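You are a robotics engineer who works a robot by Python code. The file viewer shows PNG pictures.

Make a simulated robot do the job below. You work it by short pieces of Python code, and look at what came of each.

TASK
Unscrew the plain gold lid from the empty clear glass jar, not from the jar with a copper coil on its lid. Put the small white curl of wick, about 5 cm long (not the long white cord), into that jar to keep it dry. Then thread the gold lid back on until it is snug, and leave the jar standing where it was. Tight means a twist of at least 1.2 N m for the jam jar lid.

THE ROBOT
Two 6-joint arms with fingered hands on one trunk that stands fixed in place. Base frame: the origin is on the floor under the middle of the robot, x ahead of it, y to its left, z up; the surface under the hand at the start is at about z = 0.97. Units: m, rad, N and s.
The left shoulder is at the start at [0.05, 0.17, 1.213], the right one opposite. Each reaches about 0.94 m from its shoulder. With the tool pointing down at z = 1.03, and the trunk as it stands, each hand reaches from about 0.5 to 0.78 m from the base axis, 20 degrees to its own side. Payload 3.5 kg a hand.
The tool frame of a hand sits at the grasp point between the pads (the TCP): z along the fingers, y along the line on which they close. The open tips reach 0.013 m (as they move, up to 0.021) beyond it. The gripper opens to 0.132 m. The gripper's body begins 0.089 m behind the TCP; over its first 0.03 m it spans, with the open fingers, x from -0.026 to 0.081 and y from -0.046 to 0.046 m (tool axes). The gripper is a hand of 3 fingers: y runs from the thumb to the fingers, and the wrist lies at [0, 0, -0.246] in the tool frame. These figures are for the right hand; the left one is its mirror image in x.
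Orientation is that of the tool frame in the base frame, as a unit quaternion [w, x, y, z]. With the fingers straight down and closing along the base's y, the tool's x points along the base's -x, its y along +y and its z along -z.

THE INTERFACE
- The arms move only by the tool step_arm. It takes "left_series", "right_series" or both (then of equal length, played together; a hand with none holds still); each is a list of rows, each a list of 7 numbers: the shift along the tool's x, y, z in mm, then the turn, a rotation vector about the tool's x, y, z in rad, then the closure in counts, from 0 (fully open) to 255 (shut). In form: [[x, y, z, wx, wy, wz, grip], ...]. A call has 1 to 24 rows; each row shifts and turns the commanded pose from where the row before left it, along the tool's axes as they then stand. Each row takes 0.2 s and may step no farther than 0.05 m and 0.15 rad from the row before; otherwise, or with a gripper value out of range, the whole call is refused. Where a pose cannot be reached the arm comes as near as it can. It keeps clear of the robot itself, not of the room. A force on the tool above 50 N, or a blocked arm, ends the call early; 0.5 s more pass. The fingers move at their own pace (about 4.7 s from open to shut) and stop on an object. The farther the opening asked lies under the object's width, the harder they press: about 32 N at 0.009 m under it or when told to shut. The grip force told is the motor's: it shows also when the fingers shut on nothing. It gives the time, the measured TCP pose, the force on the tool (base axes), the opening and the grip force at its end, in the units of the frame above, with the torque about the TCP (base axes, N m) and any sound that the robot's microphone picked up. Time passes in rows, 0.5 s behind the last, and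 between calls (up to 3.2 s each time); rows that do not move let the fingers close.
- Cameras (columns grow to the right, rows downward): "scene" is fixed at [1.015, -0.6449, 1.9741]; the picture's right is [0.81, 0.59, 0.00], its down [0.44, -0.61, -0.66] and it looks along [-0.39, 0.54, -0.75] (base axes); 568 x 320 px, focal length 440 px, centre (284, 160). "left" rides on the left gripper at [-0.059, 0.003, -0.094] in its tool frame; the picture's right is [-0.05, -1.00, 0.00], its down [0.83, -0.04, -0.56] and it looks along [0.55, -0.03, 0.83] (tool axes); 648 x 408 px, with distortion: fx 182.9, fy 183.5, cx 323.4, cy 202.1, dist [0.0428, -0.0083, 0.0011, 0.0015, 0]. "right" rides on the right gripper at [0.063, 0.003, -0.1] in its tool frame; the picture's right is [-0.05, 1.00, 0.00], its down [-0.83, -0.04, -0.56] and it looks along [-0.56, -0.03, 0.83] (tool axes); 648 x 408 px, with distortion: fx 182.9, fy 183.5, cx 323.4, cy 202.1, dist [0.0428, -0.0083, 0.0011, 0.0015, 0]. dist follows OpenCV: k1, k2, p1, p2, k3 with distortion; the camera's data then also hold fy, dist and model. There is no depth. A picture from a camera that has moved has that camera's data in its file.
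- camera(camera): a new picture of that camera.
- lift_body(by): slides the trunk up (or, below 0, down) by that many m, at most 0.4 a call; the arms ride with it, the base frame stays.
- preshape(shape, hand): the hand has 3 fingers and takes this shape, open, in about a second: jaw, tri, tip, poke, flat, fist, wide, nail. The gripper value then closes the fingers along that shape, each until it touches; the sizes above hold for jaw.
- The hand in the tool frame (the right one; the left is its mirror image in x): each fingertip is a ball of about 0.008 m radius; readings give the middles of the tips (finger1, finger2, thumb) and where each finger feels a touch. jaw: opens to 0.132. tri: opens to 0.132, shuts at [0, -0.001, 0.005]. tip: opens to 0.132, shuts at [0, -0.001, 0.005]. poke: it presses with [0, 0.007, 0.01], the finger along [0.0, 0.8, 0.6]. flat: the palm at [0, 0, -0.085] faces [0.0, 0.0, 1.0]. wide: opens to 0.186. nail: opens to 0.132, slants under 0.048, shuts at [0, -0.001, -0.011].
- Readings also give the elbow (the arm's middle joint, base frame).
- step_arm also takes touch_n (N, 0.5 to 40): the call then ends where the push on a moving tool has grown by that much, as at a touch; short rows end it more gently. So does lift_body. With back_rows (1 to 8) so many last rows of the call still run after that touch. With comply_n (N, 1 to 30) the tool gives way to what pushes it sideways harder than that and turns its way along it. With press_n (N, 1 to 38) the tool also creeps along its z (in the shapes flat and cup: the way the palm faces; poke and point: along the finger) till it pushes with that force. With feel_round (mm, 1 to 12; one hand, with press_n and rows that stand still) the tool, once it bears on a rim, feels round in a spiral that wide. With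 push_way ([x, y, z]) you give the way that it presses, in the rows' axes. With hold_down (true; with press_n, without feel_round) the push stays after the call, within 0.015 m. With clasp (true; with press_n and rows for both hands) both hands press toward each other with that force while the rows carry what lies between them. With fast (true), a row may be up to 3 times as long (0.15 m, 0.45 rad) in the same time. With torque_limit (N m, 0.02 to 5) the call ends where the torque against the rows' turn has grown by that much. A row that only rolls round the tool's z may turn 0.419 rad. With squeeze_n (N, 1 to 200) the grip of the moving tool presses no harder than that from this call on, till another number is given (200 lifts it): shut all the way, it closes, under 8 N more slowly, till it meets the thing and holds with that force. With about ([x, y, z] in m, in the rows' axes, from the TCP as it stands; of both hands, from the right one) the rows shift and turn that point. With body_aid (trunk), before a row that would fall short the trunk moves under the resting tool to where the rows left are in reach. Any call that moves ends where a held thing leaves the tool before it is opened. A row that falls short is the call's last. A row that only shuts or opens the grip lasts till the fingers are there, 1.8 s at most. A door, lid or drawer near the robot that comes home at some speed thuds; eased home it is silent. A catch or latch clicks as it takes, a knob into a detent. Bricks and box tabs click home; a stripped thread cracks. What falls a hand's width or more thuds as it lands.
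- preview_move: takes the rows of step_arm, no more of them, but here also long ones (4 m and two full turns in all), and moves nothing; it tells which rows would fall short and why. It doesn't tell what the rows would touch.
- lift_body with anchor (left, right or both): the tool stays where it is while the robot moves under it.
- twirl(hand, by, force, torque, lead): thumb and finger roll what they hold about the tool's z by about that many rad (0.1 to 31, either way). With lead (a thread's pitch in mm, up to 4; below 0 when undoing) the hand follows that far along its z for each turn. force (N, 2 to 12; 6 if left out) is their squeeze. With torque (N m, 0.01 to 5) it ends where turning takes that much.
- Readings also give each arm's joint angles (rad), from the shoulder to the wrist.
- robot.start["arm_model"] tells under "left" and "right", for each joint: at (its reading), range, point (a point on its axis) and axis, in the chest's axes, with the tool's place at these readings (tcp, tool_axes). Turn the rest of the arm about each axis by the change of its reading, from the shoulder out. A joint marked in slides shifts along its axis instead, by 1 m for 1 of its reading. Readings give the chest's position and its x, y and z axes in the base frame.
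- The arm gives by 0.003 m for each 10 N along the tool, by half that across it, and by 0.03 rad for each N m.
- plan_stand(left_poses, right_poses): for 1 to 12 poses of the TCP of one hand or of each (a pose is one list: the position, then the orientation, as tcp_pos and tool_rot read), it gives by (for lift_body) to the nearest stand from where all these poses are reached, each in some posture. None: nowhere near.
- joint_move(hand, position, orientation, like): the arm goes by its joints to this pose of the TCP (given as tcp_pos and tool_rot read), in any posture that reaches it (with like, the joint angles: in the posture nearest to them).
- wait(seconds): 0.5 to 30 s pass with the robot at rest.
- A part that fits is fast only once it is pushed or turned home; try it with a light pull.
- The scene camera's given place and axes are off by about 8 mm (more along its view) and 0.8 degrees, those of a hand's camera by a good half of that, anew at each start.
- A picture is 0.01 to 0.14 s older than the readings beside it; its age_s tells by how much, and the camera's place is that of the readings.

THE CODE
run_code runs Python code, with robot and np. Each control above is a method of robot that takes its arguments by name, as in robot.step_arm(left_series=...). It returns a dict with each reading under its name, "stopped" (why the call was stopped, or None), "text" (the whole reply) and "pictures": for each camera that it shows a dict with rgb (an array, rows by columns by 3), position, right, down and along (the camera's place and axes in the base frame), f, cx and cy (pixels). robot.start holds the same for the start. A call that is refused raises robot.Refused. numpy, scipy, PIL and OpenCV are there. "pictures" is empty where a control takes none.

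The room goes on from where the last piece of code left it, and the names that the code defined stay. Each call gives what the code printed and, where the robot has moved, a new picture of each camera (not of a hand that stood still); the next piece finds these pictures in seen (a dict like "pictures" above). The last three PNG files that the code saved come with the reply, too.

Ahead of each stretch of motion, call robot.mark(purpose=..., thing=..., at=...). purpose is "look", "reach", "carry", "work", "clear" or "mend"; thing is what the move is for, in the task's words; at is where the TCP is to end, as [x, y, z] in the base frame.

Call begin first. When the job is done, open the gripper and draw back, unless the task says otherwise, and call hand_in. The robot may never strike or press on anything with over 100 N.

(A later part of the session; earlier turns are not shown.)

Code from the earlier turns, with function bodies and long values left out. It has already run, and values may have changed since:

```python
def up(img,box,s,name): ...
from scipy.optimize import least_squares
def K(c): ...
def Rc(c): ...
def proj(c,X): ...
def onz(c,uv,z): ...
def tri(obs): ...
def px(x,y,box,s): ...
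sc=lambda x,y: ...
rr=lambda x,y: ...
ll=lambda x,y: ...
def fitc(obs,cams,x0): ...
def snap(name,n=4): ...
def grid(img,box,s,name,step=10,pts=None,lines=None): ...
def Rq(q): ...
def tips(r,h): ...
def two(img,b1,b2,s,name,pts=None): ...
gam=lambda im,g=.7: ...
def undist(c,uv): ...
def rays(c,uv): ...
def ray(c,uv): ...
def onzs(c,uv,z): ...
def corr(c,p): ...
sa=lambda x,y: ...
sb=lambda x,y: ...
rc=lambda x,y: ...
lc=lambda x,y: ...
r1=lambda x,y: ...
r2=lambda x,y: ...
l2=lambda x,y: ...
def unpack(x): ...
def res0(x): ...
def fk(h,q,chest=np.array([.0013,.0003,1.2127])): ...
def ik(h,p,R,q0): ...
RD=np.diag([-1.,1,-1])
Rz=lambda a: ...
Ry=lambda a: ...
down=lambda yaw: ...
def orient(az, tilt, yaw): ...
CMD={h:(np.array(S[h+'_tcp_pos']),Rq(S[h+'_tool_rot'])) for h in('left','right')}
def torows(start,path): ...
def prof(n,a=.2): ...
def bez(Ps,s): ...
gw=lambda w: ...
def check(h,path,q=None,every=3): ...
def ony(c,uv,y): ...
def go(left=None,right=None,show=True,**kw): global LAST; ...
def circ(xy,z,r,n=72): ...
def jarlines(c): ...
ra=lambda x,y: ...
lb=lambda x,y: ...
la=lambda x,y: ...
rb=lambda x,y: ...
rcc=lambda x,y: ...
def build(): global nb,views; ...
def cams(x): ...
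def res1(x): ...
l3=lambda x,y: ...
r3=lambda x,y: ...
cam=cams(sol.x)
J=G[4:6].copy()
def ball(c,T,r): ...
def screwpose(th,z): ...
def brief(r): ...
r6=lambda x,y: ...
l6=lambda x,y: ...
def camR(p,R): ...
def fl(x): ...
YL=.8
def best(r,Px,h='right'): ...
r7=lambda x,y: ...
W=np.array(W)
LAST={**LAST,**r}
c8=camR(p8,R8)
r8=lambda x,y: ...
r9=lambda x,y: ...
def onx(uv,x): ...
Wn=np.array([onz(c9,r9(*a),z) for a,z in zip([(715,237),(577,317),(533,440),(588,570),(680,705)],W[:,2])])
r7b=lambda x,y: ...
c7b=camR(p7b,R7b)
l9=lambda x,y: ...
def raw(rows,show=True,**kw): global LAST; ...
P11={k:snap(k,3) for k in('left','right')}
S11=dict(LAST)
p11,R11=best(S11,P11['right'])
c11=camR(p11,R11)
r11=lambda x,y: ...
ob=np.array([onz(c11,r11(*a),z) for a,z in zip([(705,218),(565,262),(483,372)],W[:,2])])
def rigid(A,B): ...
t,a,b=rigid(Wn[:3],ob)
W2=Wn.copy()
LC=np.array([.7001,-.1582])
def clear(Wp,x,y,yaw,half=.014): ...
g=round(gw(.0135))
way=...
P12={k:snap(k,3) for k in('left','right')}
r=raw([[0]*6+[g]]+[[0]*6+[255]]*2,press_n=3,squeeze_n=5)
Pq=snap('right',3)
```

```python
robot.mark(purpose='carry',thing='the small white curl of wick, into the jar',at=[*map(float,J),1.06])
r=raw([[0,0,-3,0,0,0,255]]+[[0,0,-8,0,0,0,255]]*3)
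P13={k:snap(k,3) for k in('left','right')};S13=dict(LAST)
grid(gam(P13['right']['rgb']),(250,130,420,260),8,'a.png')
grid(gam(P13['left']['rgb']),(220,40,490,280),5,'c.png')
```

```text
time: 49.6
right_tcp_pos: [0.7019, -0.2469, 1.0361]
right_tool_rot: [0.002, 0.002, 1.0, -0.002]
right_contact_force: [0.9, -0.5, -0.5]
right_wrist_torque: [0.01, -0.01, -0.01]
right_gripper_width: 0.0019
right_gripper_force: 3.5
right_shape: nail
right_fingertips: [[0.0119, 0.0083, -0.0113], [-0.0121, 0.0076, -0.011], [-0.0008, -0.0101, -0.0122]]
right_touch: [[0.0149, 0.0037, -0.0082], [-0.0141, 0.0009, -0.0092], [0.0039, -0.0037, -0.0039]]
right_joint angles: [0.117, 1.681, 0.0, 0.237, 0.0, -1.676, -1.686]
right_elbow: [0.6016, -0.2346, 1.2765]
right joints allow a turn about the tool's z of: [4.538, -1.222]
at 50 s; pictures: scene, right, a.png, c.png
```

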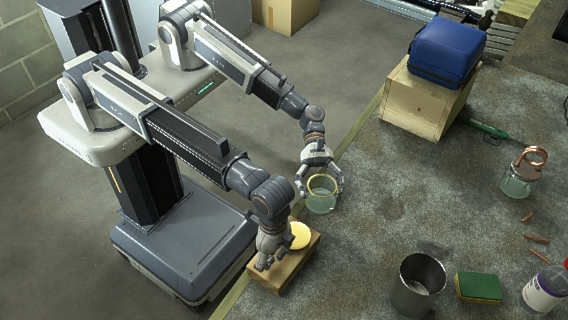

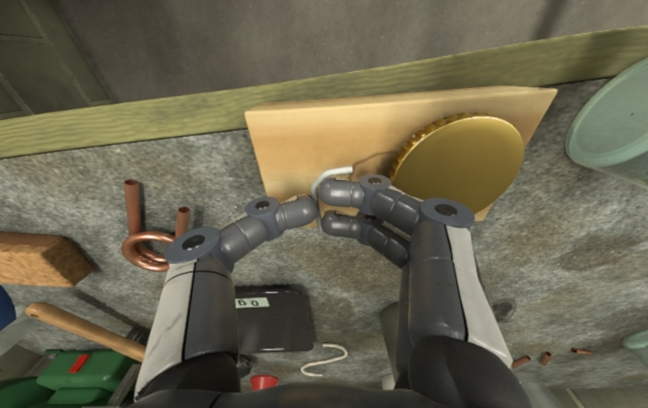

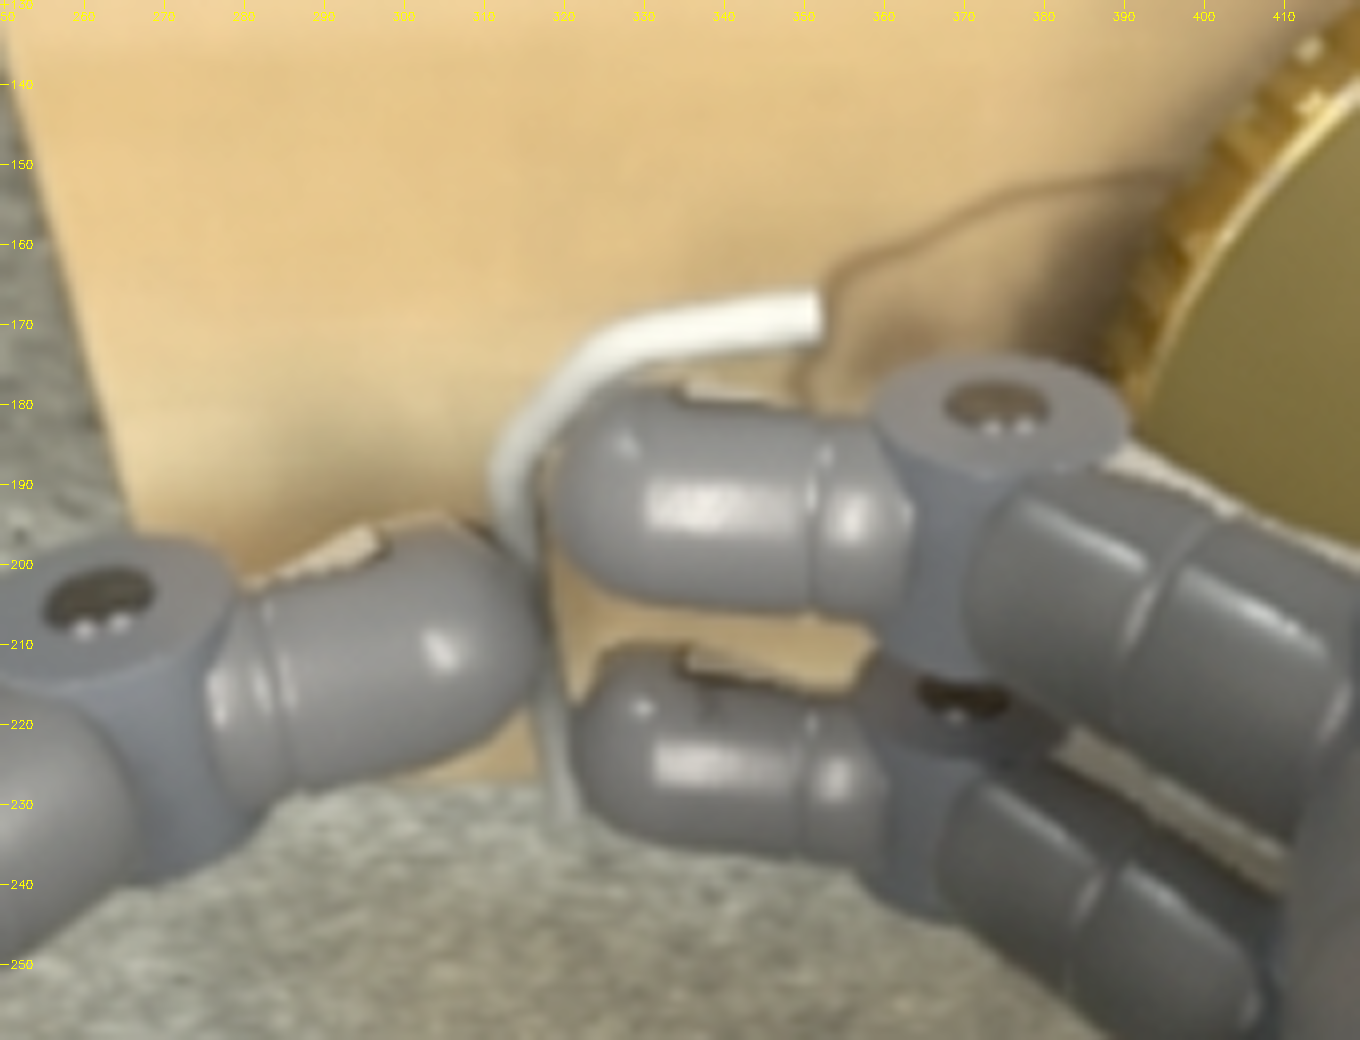

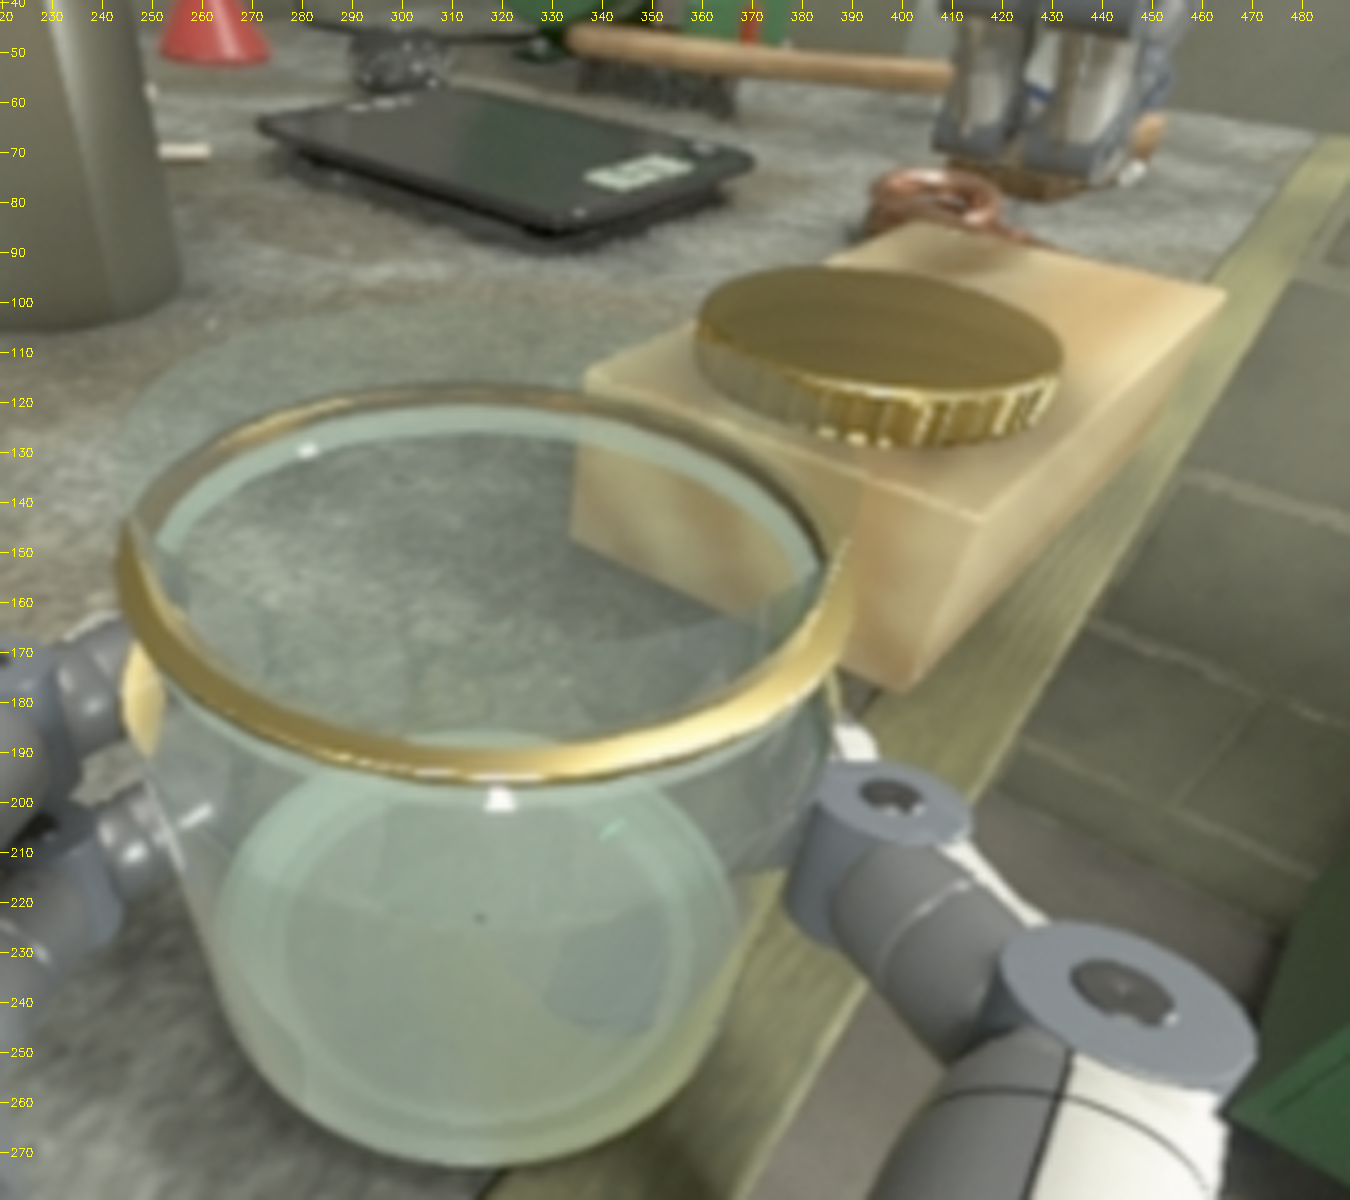

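```python
l13=lambda x,y:px(x,y,(220,40),5)
print('rim',fitc({'l':[l13(*q) for q in[(440,303),(250,328),(135,400),(620,322)]]},{'l':cam['l2']},[*J,1.058,.036])[0],[np.linalg.norm(onzs(cam['l2'],[l13(*q) for q in[(440,303),(250,328),(135,400)]],z)[:,:2]-J,axis=1) for z in(1.056,1.058,1.06)])
p13,R13=best(S13,P13['right']);CMD['right']=(p13.copy(),down(0))
YW=-.15;e=np.r_[J,1.056]-down(YW)@np.array([.002,.008,0])
s=prof(16,.3)
path=[(bez([p13,p13+[0,.04,.065],e+[0,-.01,.07],e],u),down(YW*u),255) for u in s]
check('right',path,every=1)
r=go(None,path,show=False);brief(r)
P14={k:snap(k,3) for k in('left','right')};S14=dict(LAST)
grid(gam(P14['right']['rgb']),(230,100,420,270),6,'a.png')
grid(gam(P14['left']['rgb']),(160,10,470,280),4,'c.png')
```

```text
rim [0.6162 0.07   1.0977 0.    ] [array([0.0366, 0.0374, 0.0363]), array([0.0305, 0.0328, 0.0344]), array([0.0243, 0.0287, 0.0332])]
tcp/cam/fk [ 0.7019 -0.2469  1.0361] [ 0.7014 -0.2463  1.037 ] [ 0.7005 -0.2456  1.0379]
right max step 29.136961891644077 0.013382899628252808
0 [ 0.7012 -0.2451  1.0388] [ 0.12  1.68  0.    0.24 -0.   -1.68 -1.68] wrist [ 0.701 -0.245  1.285]
1 [ 0.7012 -0.2412  1.0441] [ 0.11  1.69  0.    0.24 -0.   -1.69 -1.67] wrist [ 0.701 -0.241  1.29 ]
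2 [ 0.7008 -0.2333  1.0524] [ 0.1   1.7   0.    0.24 -0.   -1.7  -1.66] wrist [ 0.701 -0.233  1.298]
3 [ 0.6999 -0.2197  1.0631] [ 0.08  1.72  0.    0.24 -0.   -1.72 -1.63] wrist [ 0.7   -0.22   1.309]
4 [ 0.6983 -0.1985  1.075 ] [ 0.04  1.73  0.    0.24 -0.   -1.74 -1.58] wrist [ 0.698 -0.199  1.321]
5 [ 0.6959 -0.1726  1.0852] [ 0.    1.75  0.    0.24  0.   -1.75 -1.53] wrist [ 0.696 -0.173  1.331]
6 [ 0.6932 -0.1446  1.0927] [-0.04  1.76  0.    0.24  0.   -1.76 -1.47] wrist [ 0.693 -0.145  1.339]
7 [ 0.6903 -0.116   1.0971] [-0.08  1.77  0.    0.24  0.   -1.77 -1.41] wrist [ 0.69  -0.116  1.343]
8 [ 0.6874 -0.088   1.0983] [-0.13  1.77  0.    0.24  0.   -1.77 -1.36] wrist [ 0.687 -0.088  1.344]
9 [ 0.6847 -0.0622  1.0961] [-0.17  1.77  0.    0.24  0.   -1.77 -1.3 ] wrist [ 0.685 -0.062  1.342]
10 [ 0.6824 -0.0399  1.0902] [-0.2   1.76  0.    0.24  0.   -1.76 -1.25] wrist [ 0.682 -0.04   1.336]
11 [ 0.6807 -0.0234  1.0812] [-0.23  1.74  0.    0.24  0.   -1.75 -1.22] wrist [ 0.681 -0.023  1.327]
12 [ 0.6798 -0.0142  1.0716] [-0.24  1.73  0.    0.24  0.   -1.73 -1.19] wrist [ 0.68  -0.014  1.318]
13 [ 0.6795 -0.01    1.0634] [-0.25  1.72  0.    0.24  0.   -1.72 -1.18] wrist [ 0.679 -0.01   1.309]
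14 [ 0.6794 -0.0085  1.0579] [-0.25  1.71  0.    0.24  0.   -1.71 -1.17] wrist [ 0.679 -0.008  1.304]
15 [ 0.6794 -0.0082  1.056 ] [-0.25  1.71  0.    0.24  0.   -1.71 -1.17] wrist [ 0.679 -0.008  1.302]
left err mm [ 0.2  0.2 -0.4] rad [0.005 0.002 0.002]
right err mm [0.9 1.2 0.8] rad [-0.    -0.002  0.006]
stopped None
left_tcp_pos [0.6784, 0.0011, 1.0078]
left_contact_force [1.0, 0.0, -0.6]
left_wrist_torque [0.04, 0.02, -0.02]
left_gripper_width 0.0741
left_gripper_force 32.2
left_touch [[-0.0122, 0.0404, 0.005], [0.0111, 0.0405, 0.0047], [0.0, -0.0419, 0.0007]]
left_joint angles [0.031, 1.26, 0.0, 0.077, 1.552, -0.874, -0.232]
right_tcp_pos [0.6803, -0.007, 1.0568]
right_contact_force [-0.4, -0.2, -0.6]
right_wrist_torque [0.02, 0.0, -0.01]
right_gripper_width 0.0019
right_gripper_force 3.8
right_touch [[0.0151, 0.0037, -0.0077], [-0.0146, 0.0003, -0.0096], [0.0047, -0.0036, -0.0041]]
right_joint angles [-0.253, 1.71, 0.0, 0.236, 0.0, -1.71, -1.173]
right joints allow a turn about the tool's z of [4.189, -1.745]
at 54 s; pictures: scene, right, a.png, c.png
```

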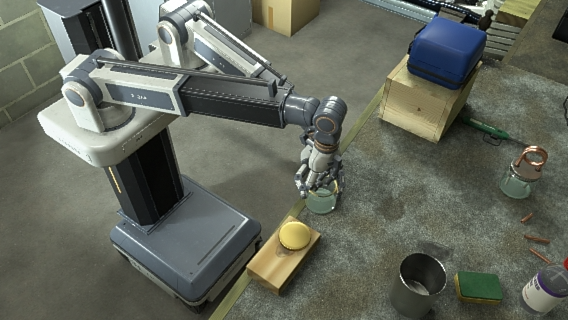

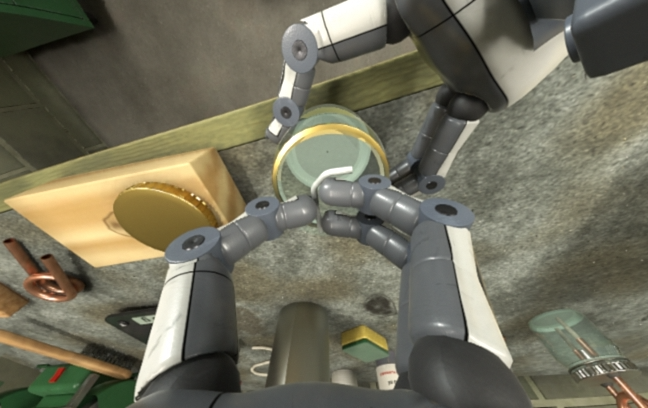

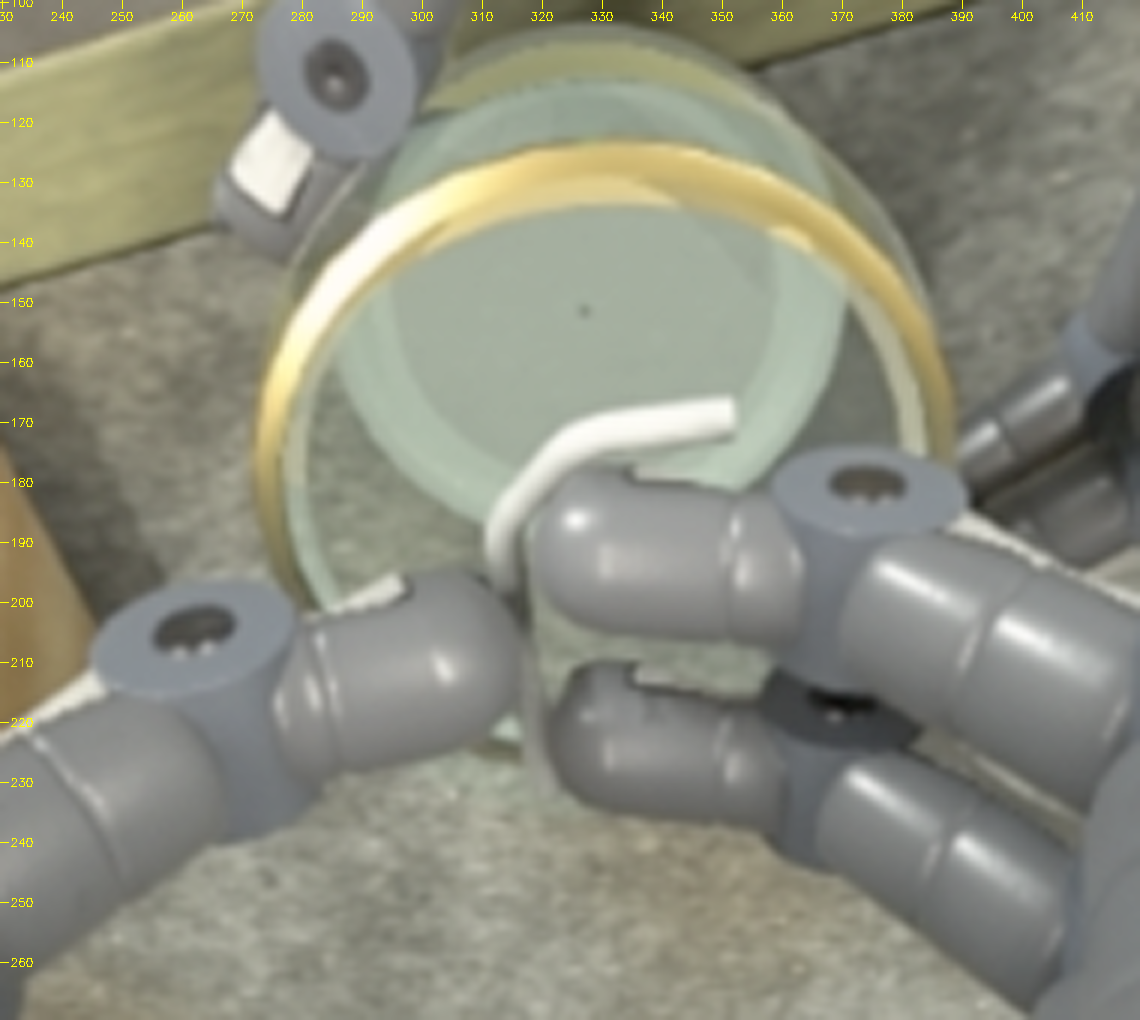

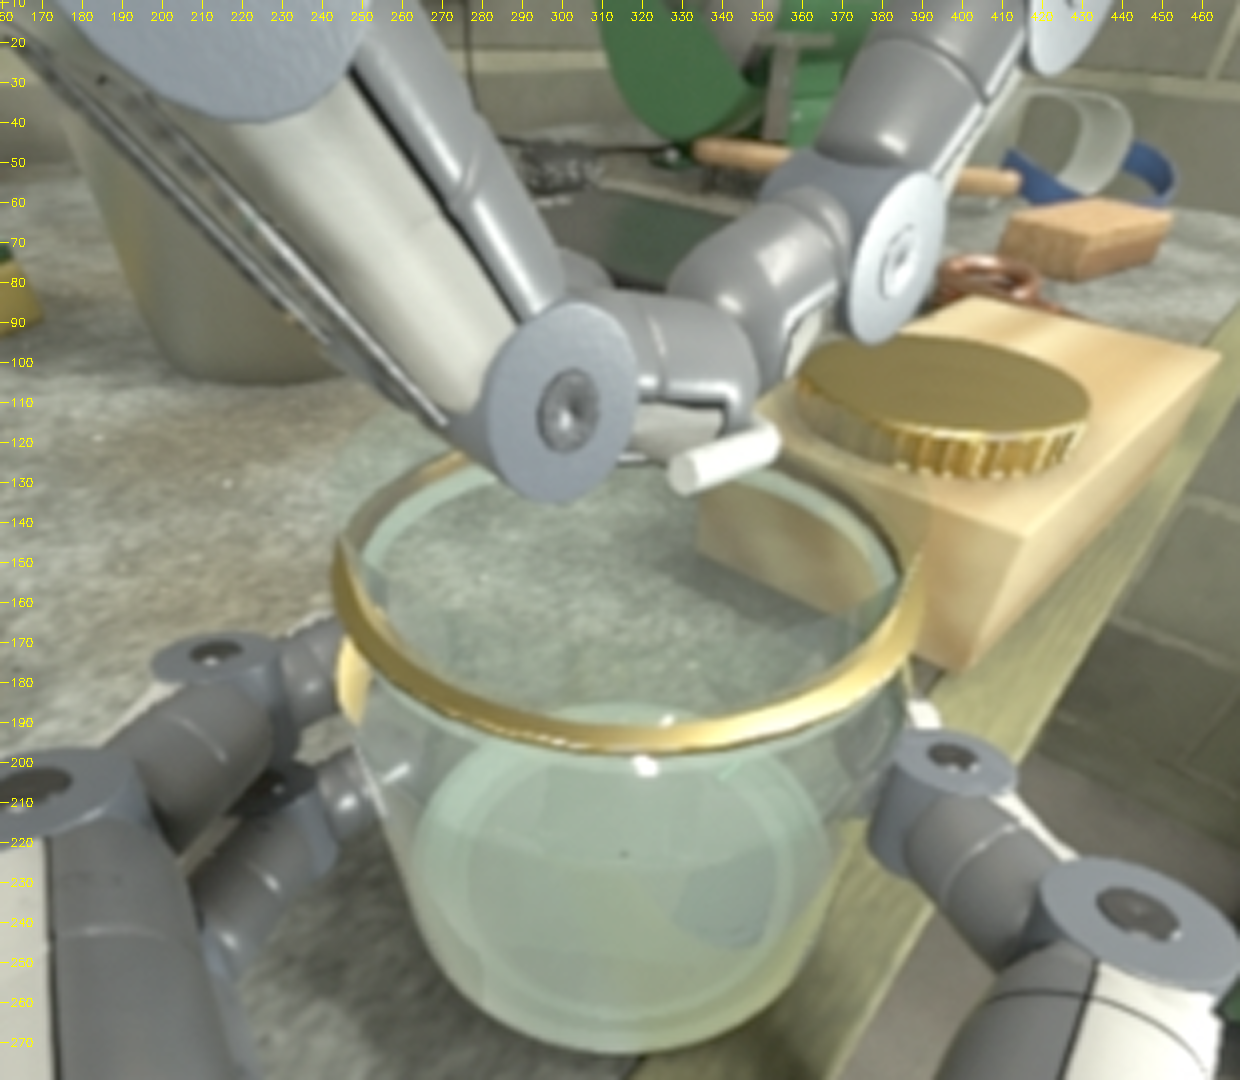

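```python
p14,R14=best(S14,P14['right']);c14=camR(p14,R14)
X,er=tri([(c14,px(733,412,(230,100),6)),(cam['l2'],l6(685,472))]);print('near end',X,er,np.linalg.norm(X[:2]-J))
Xf=onz(c14,px(540,790,(230,100),6),p14[2]+.010);print('far end',Xf,np.linalg.norm(Xf[:2]-J))
assert np.linalg.norm(X[:2]-J)<.029 and np.linalg.norm(Xf[:2]-J)<.029
p,R=CMD['right']
r=go(None,[(p+np.array([-.0007,0,-.005])*u,R,255) for u in(.35,.7,1)],touch_n=2,show=False);print(r['stopped'])
p,R=CMD['right']
robot.mark(purpose='clear',thing='the small white curl of wick',at=[*map(float,p)])
r=go(None,[(p,R,gw(.022))]*2)
P15={k:snap(k,3) for k in('left','right')};S15=dict(LAST)
grid(gam(P15['right']['rgb']),(230,100,420,270),6,'a.png')
grid(gam(P15['left']['rgb']),(160,10,470,280),4,'c.png')
```

```text
tcp/cam/fk [ 0.6803 -0.007   1.0568] [ 0.6807 -0.0087  1.0564] [ 0.6797 -0.0067  1.0566]
near end [0.6591 0.0142 1.0661] [0.0004, 0.0004] 0.024084264824083084
far end [ 0.6992 -0.0113  1.0666] 0.02353719393871744
left err mm [ 0.2  0.2 -0.4] rad [0.005 0.002 0.002]
right err mm [-0.2  0.4  1.8] rad [0.    0.    0.006]
None
time: 56.5
left_tcp_pos: [0.6784, 0.001, 1.0077]
left_tool_rot: [0.569, 0.33, 0.705, -0.264]
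left_contact_force: [0.2, -0.2, 0.3]
left_mean force: [0.11, -0.42, 0.36]
left_wrist_torque: [0.06, 0.04, -0.02]
left_gripper_width: 0.0741
left_gripper_force: 31.8
left_shape: jaw
left_fingertips: [[-0.012, 0.0469, 0.0041], [0.012, 0.0446, 0.0053], [0.0002, -0.0471, 0.004]]
left_touch: [[-0.0117, 0.0407, 0.0051], [0.0113, 0.0402, 0.005], [0.0008, -0.0423, 0.0009]]
left_joint angles: [0.031, 1.26, 0.0, 0.077, 1.55, -0.874, -0.232]
left_elbow: [0.4267, 0.1822, 1.0936]
right_tcp_pos: [0.6784, -0.0078, 1.053]
right_tool_rot: [0.001, 0.072, 0.997, 0.0]
right_contact_force: [-0.1, 0.5, -0.8]
right_mean force: [-0.06, -0.1, 0.25]
right_wrist_torque: [-0.03, 0.02, 0.0]
right_gripper_width: 0.0212
right_gripper_force: 0.1
right_shape: nail
right_fingertips: [[0.0118, 0.0196, -0.011], [-0.012, 0.0187, -0.0117], [-0.0006, -0.0203, -0.0117]]
right_joint angles: [-0.251, 1.703, 0.0, 0.234, 0.0, -1.703, -1.173]
right_elbow: [0.5825, -0.0354, 1.2871]
right joints allow a turn about the tool's z of: [4.189, -1.745]
trunk travel left (down, up): [-0.698, 0.012]
chest position: [0.0013, 0.0005, 1.2127]
chest axes: [[1.0, 0.0, -0.0011], [0.0, 1.0, -0.0001], [0.0011, 0.0001, 1.0]]
left err mm [ 0.2  0.1 -0.5] rad [ 0.006  0.001 -0.   ]
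right err mm [-0.3  0.4  2. ] rad [-0.    -0.002  0.006]
at 57 s; pictures: scene, right, a.png, c.png
```

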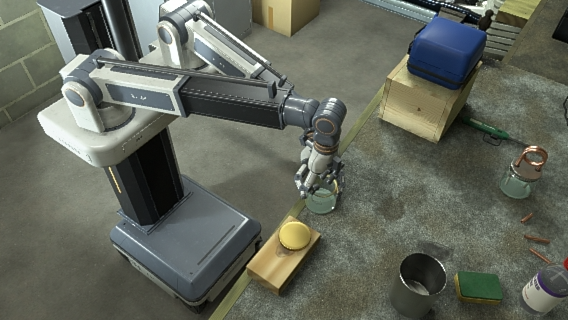

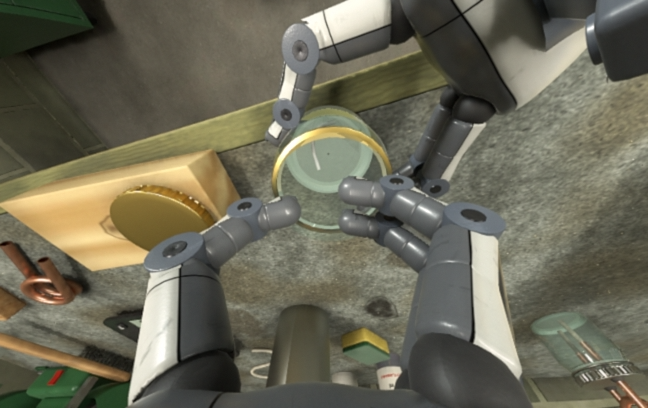

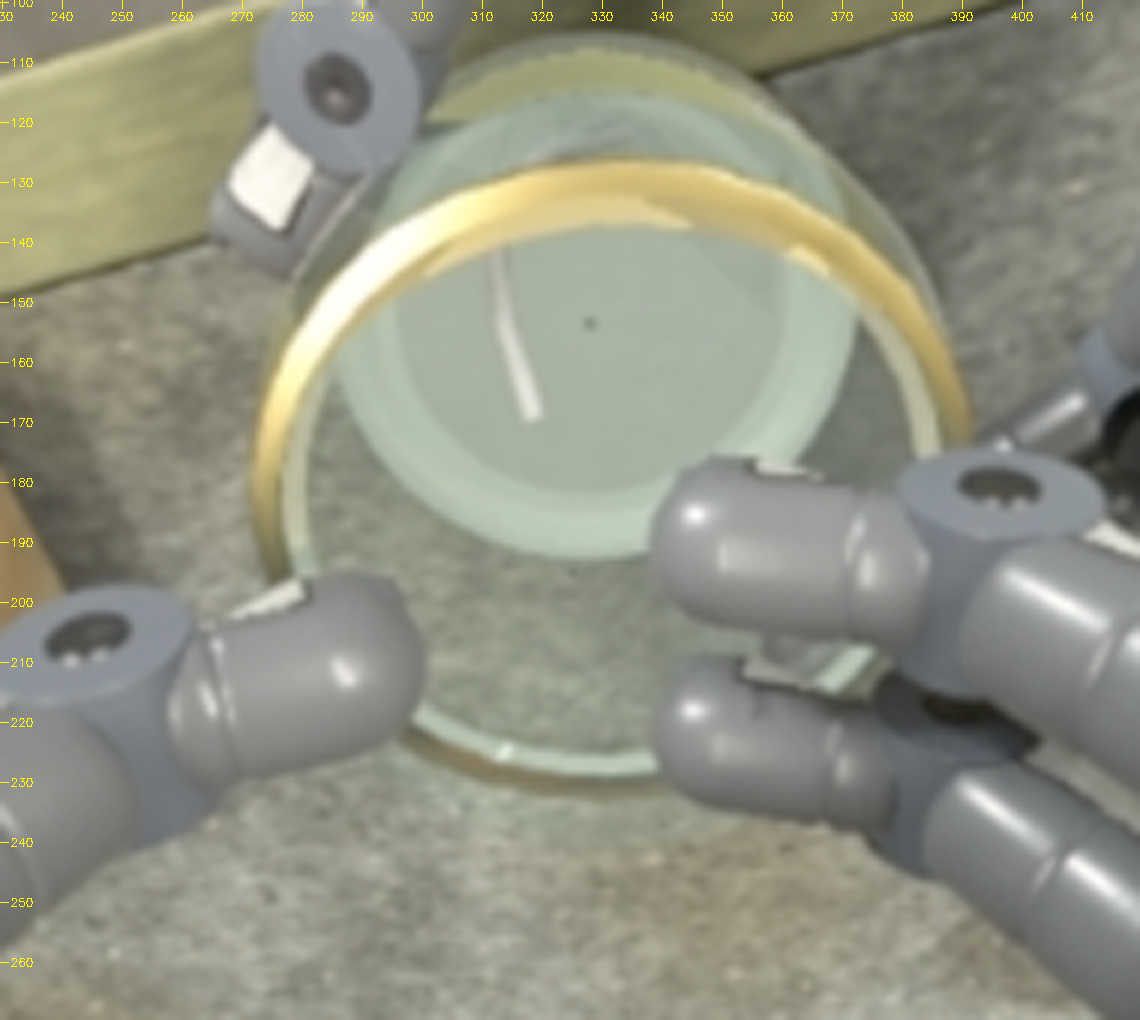

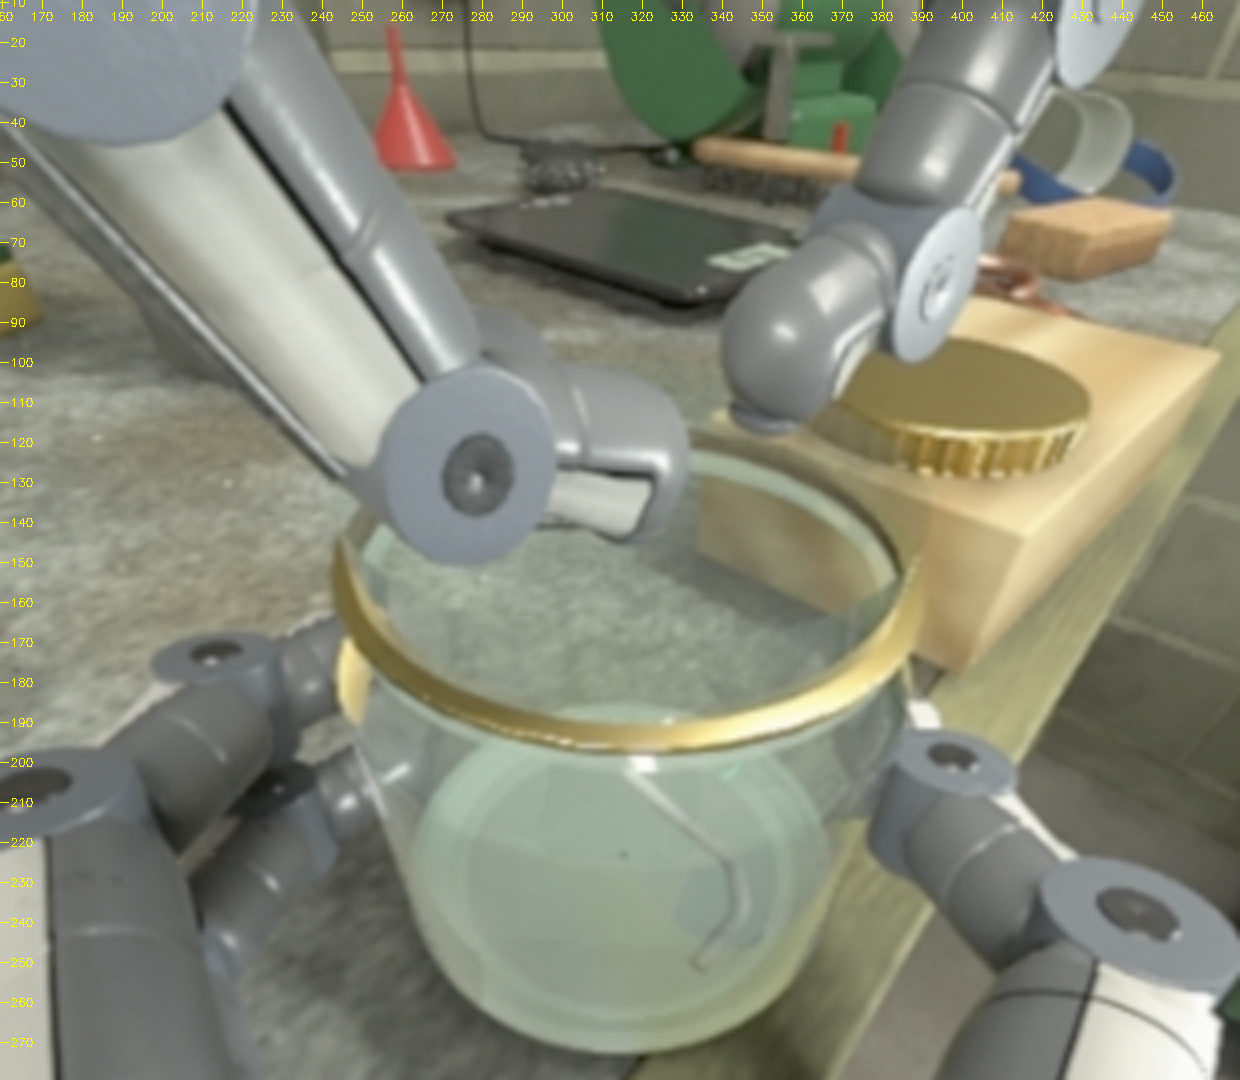

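```python
P16={k:snap(k,5) for k in('left','right','scene')}
def stretch(im,box):
    x0,y0,x1,y1=box;c=im[y0:y1,x0:x1].astype(float);lo,hi=np.percentile(c,[1,99.5]);return np.clip((im-lo)/(hi-lo)*255,0,255).astype(np.uint8)
b=(280,105,380,195);grid(stretch(P16['right']['rgb'],b),b,12,'a.png')
b=(265,185,375,280);grid(stretch(P16['left']['rgb'],b),b,12,'c.png')
```

```text
at 57 s; pictures: a.png, c.png
```

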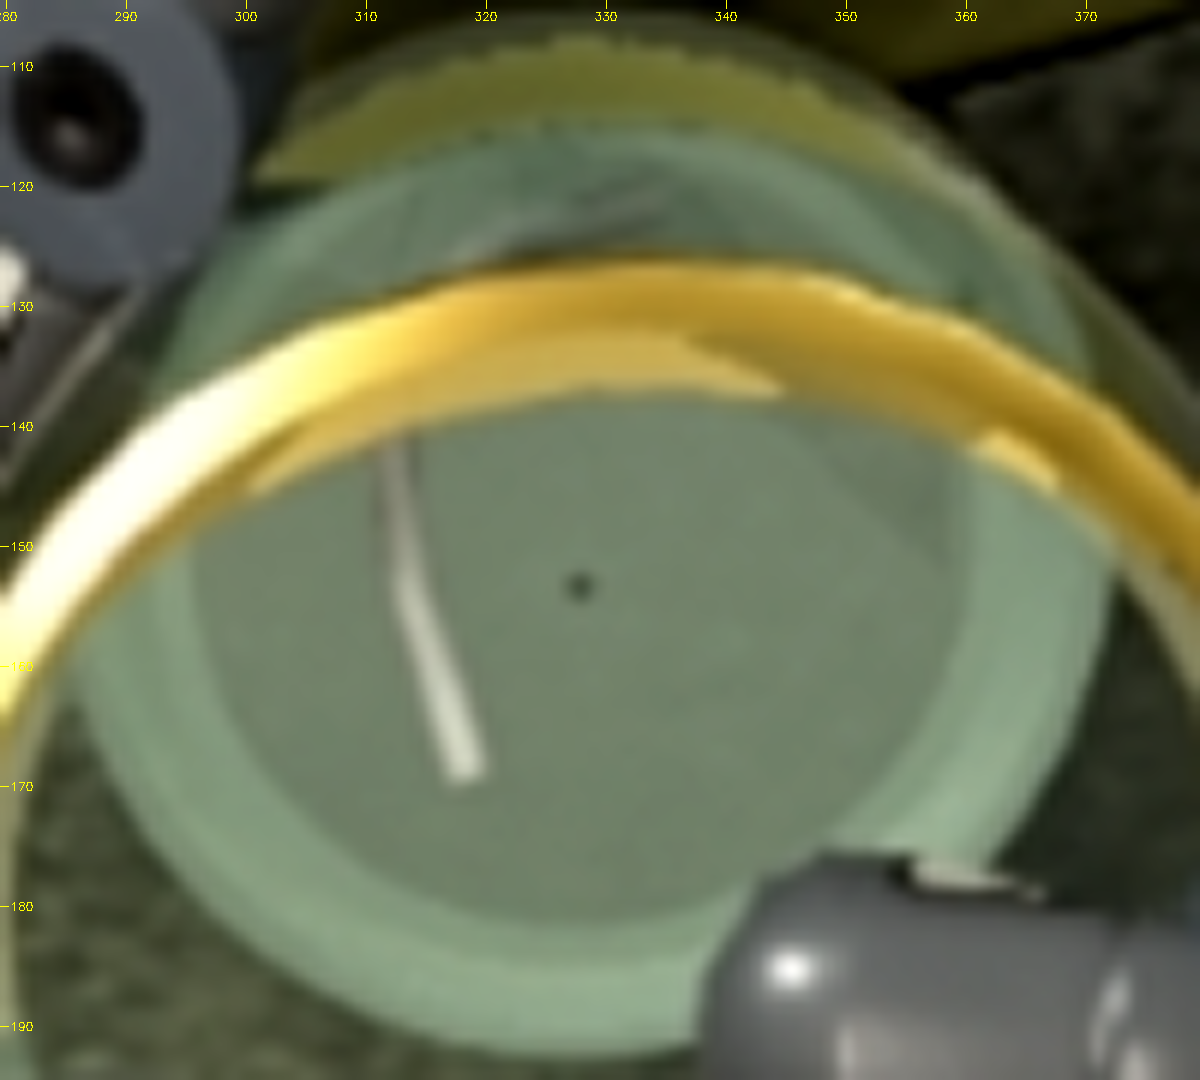

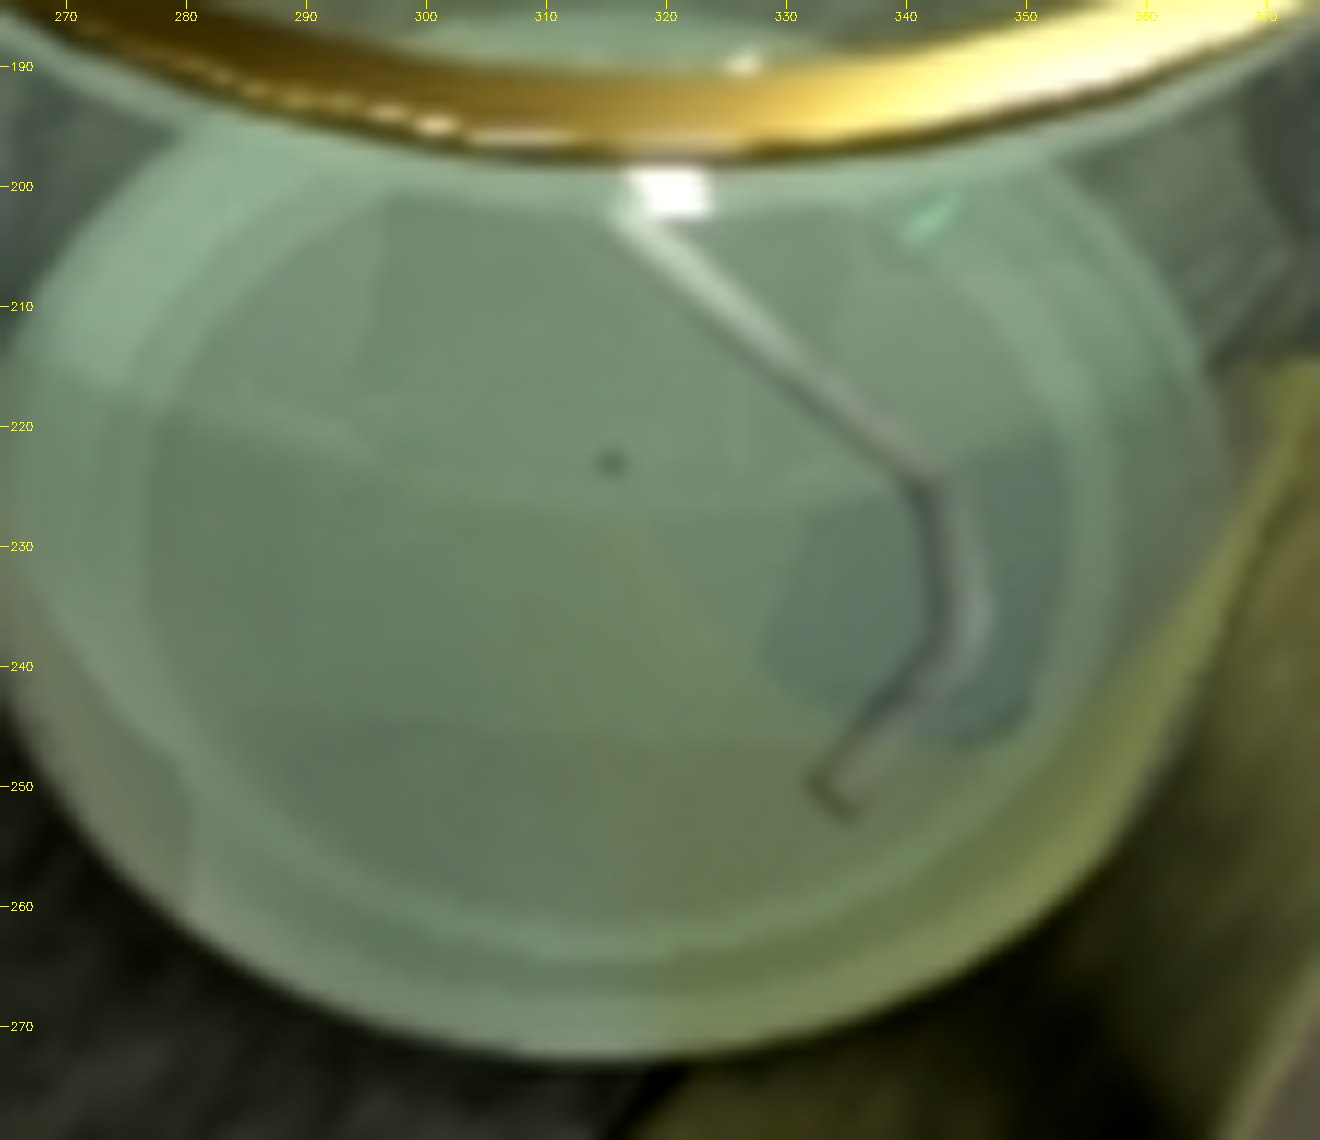

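```python
p15,R15=best(S15,P16['right']);c15=camR(p15,R15)
for n,a,b in(('far',(466,775),(622,212)),('near',(665,195),(830,800)),('floor centre',(580,587),(611,464))):
    print(n,tri([(c15,px(*a,(280,105),12)),(cam['l2'],px(*b,(265,185),12))]))
robot.mark(purpose='reach',thing='the gold lid',at=[*map(float,LC),1.028])
CMD['right']=(p15.copy(),down(YW+.005));e=np.r_[LC,1.062]
s=prof(18,.3)
path=[(bez([p15,p15+[0,-.005,.07],e+[0,.02,.05],e],u),down(YW+.005+(YL-YW-.005)*u),gw(.022) if i<2 else 0) for i,u in enumerate(s)]
check('right',path,every=2)
r=go(None,path,show=False);print(r['stopped'],r['right_gripper_width'])
r=robot.preshape(shape='jaw',hand='right');LAST={**LAST,**r};brief(r)
P17={k:snap(k,3) for k in('left','right')};S17=dict(LAST)
grid(P17['right']['rgb'],(240,100,410,250),8,'a.png')
```

```text
tcp/cam/fk [ 0.6784 -0.0078  1.053 ] [ 0.6796 -0.0086  1.052 ] [ 0.6787 -0.0082  1.0518]
far (array([ 0.6888, -0.0125,  0.9822]), [0.0004, 0.0004])
near (array([0.6498, 0.0109, 0.9763]), [0.0001, 0.0001])
floor centre (array([ 0.6786, -0.0007,  0.9727]), [0.0002, 0.0002])
right max step 16.58670546665569 0.07482404692082113
1 [ 0.6789 -0.009   1.0582] [-0.25  1.71  0.    0.24  0.   -1.71 -1.2 ] wrist [ 0.679 -0.009  1.304]
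3 [ 0.6797 -0.0146  1.0737] [-0.24  1.73  0.    0.24  0.   -1.73 -1.3 ] wrist [ 0.68  -0.015  1.32 ]
5 [ 0.6825 -0.0329  1.0915] [-0.21  1.76  0.    0.24  0.   -1.76 -1.46] wrist [ 0.683 -0.033  1.338]
7 [ 0.687  -0.0615  1.101 ] [-0.17  1.77  0.    0.24  0.   -1.78 -1.66] wrist [ 0.687 -0.062  1.347]
9 [ 0.692  -0.0939  1.101 ] [-0.12  1.77  0.    0.24  0.   -1.77 -1.86] wrist [ 0.692 -0.094  1.347]
11 [ 0.6965 -0.1248  1.0924] [-0.07  1.76  0.    0.24  0.   -1.76 -2.05] wrist [ 0.696 -0.125  1.338]
13 [ 0.6993 -0.1472  1.0779] [-0.03  1.74  0.    0.24  0.   -1.74 -2.23] wrist [ 0.699 -0.147  1.324]
15 [ 0.7    -0.1562  1.0663] [-0.02  1.72  0.    0.24  0.   -1.72 -2.32] wrist [ 0.7   -0.156  1.312]
17 [ 0.7001 -0.1582  1.062 ] [-0.02  1.71  0.    0.24  0.   -1.72 -2.35] wrist [ 0.7   -0.158  1.308]
left err mm [ 0.2  0.1 -0.5] rad [ 0.006  0.001 -0.   ]
right err mm [ 0.3 -0.7 -1. ] rad [-0.003  0.001 -0.005]
None 0.1322
stopped None
left_tcp_pos [0.6784, 0.001, 1.0077]
left_contact_force [0.4, 0.1, 0.9]
left_wrist_torque [0.04, 0.06, -0.03]
left_gripper_width 0.0741
left_gripper_force 32.2
left_touch [[-0.0122, 0.0409, 0.0049], [0.011, 0.0399, 0.0049], [0.0001, -0.0419, 0.0011]]
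left_joint angles [0.031, 1.26, 0.0, 0.077, 1.55, -0.874, -0.232]
right_tcp_pos [0.7006, -0.1586, 1.0609]
right_contact_force [0.0, 0.0, -0.7]
right_wrist_torque [0.07, -0.02, -0.02]
right_gripper_width 0.1322
right_gripper_force 0.0
right_joint angles [-0.017, 1.717, 0.0, 0.236, 0.0, -1.717, -2.349]
at 61 s; pictures: scene, right, a.png
```

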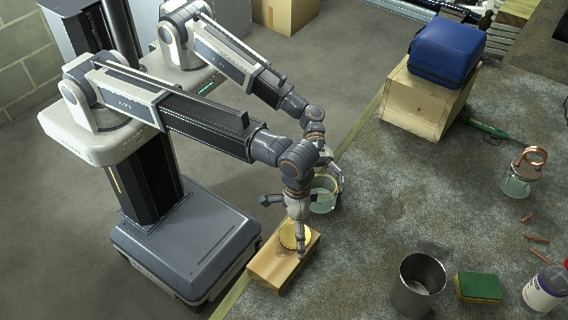

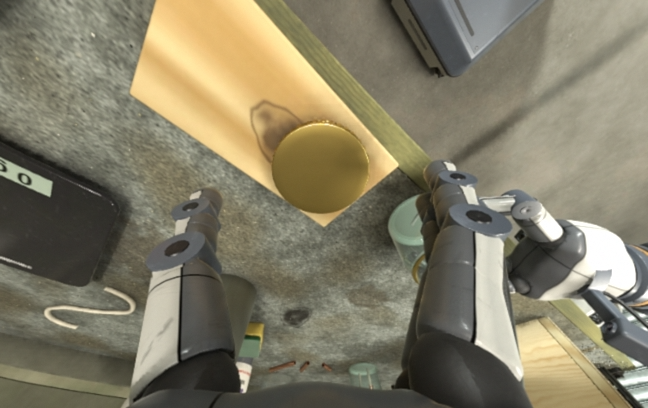

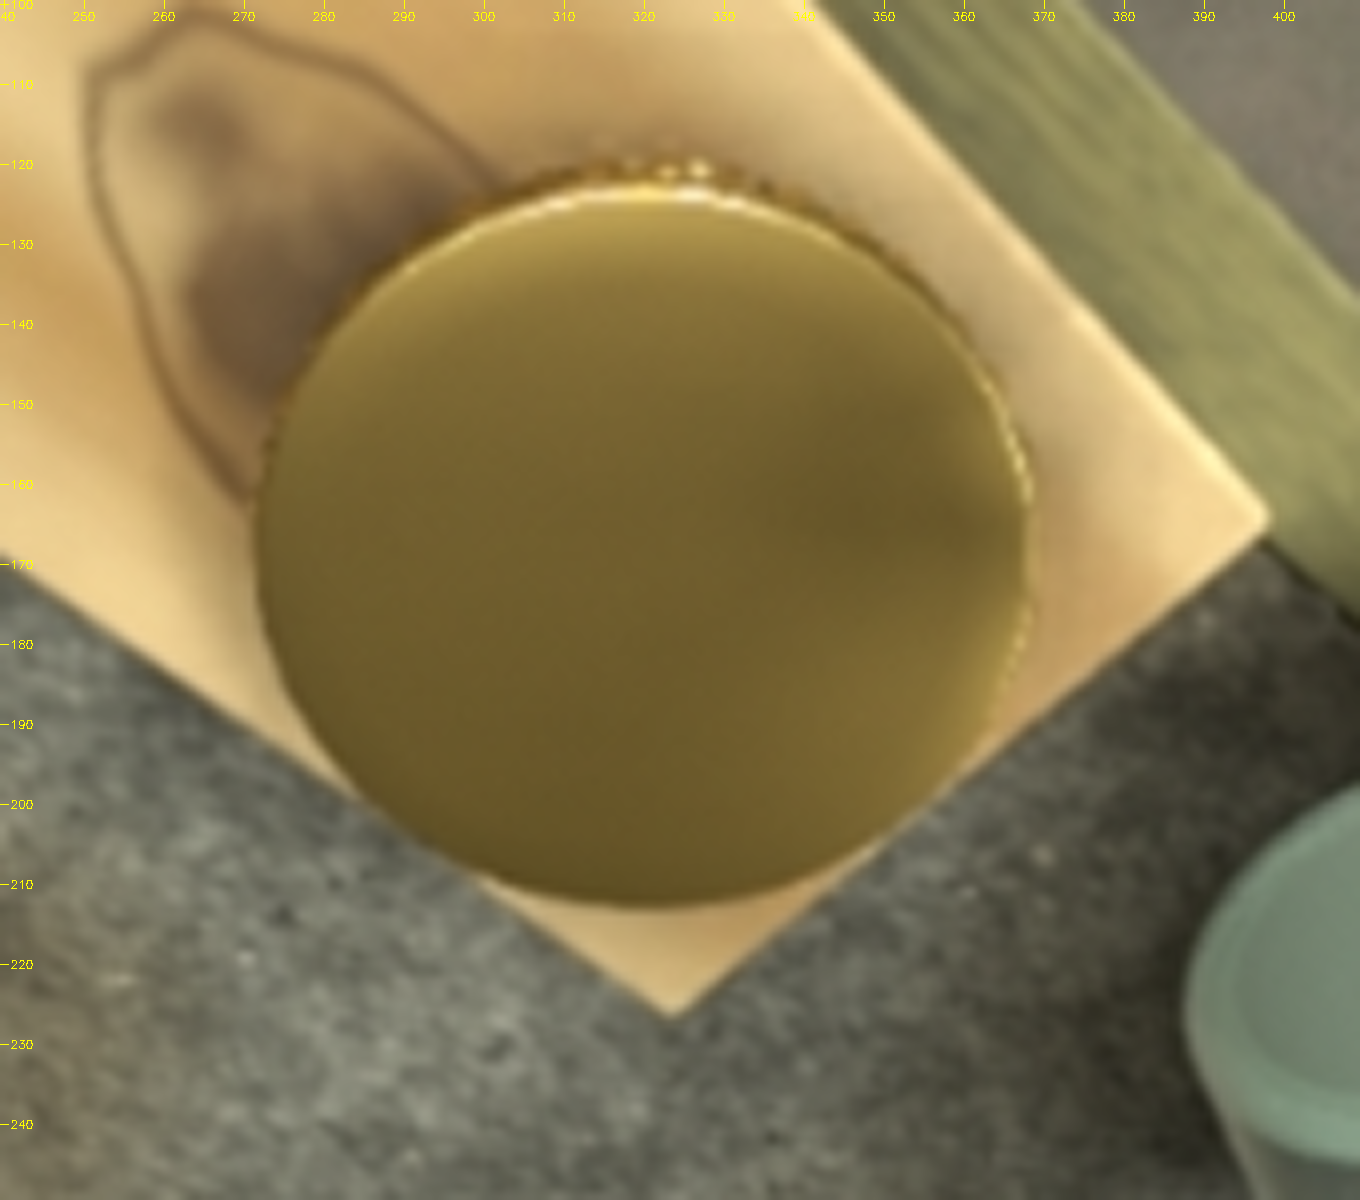

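```python
p17,R17=best(S17,P17['right']);c17=camR(p17,R17);r17=lambda x,y:px(x,y,(240,100),8)
ob['d']=[r17(*q) for q in[(254,540),(290,705),(420,848),(650,910),(860,850),(990,715),(1036,530),(930,300),(660,182),(390,280)]]
print(fitc(ob,{'a':c7b,'b':c8,'c':cam['l2'],'d':c17},[.7,-.157,1.026,.039])[0])
def circfit(X):
    f=least_squares(lambda x:np.linalg.norm(X[:,:2]-x[:2],axis=1)-x[2],[*X[:,:2].mean(0),.04]);return f.x
for z in(1.024,1.025,1.026):print(z,circfit(onzs(c17,ob['d'],z)),circfit(onzs(c7b,ob['a'],z)))
b=(235,90,400,280);grid(P17['left']['rgb'],b,7,'c.png')
Ps=snap('scene',5);grid(Ps['rgb'],(285,150,365,230),14,'a.png')
```

```text
tcp/cam/fk [ 0.7006 -0.1586  1.0609] [ 0.6993 -0.1588  1.0607] [ 0.6996 -0.1583  1.0612]
Traceback (most recent call last):
  File "code36", line 3, in <module>
    ob['d']=[r17(*q) for q in[(254,540),(290,705),(420,848),(650,910),(860,850),(990,715),(1036,530),(930,300),(660,182),(390,280)]]
    ~~^^^^^
IndexError: only integers, slices (`:`), ellipsis (`...`), numpy.newaxis (`None`) and integer or boolean arrays are valid indices
at 61 s; pictures: none, as the robot has not moved
```

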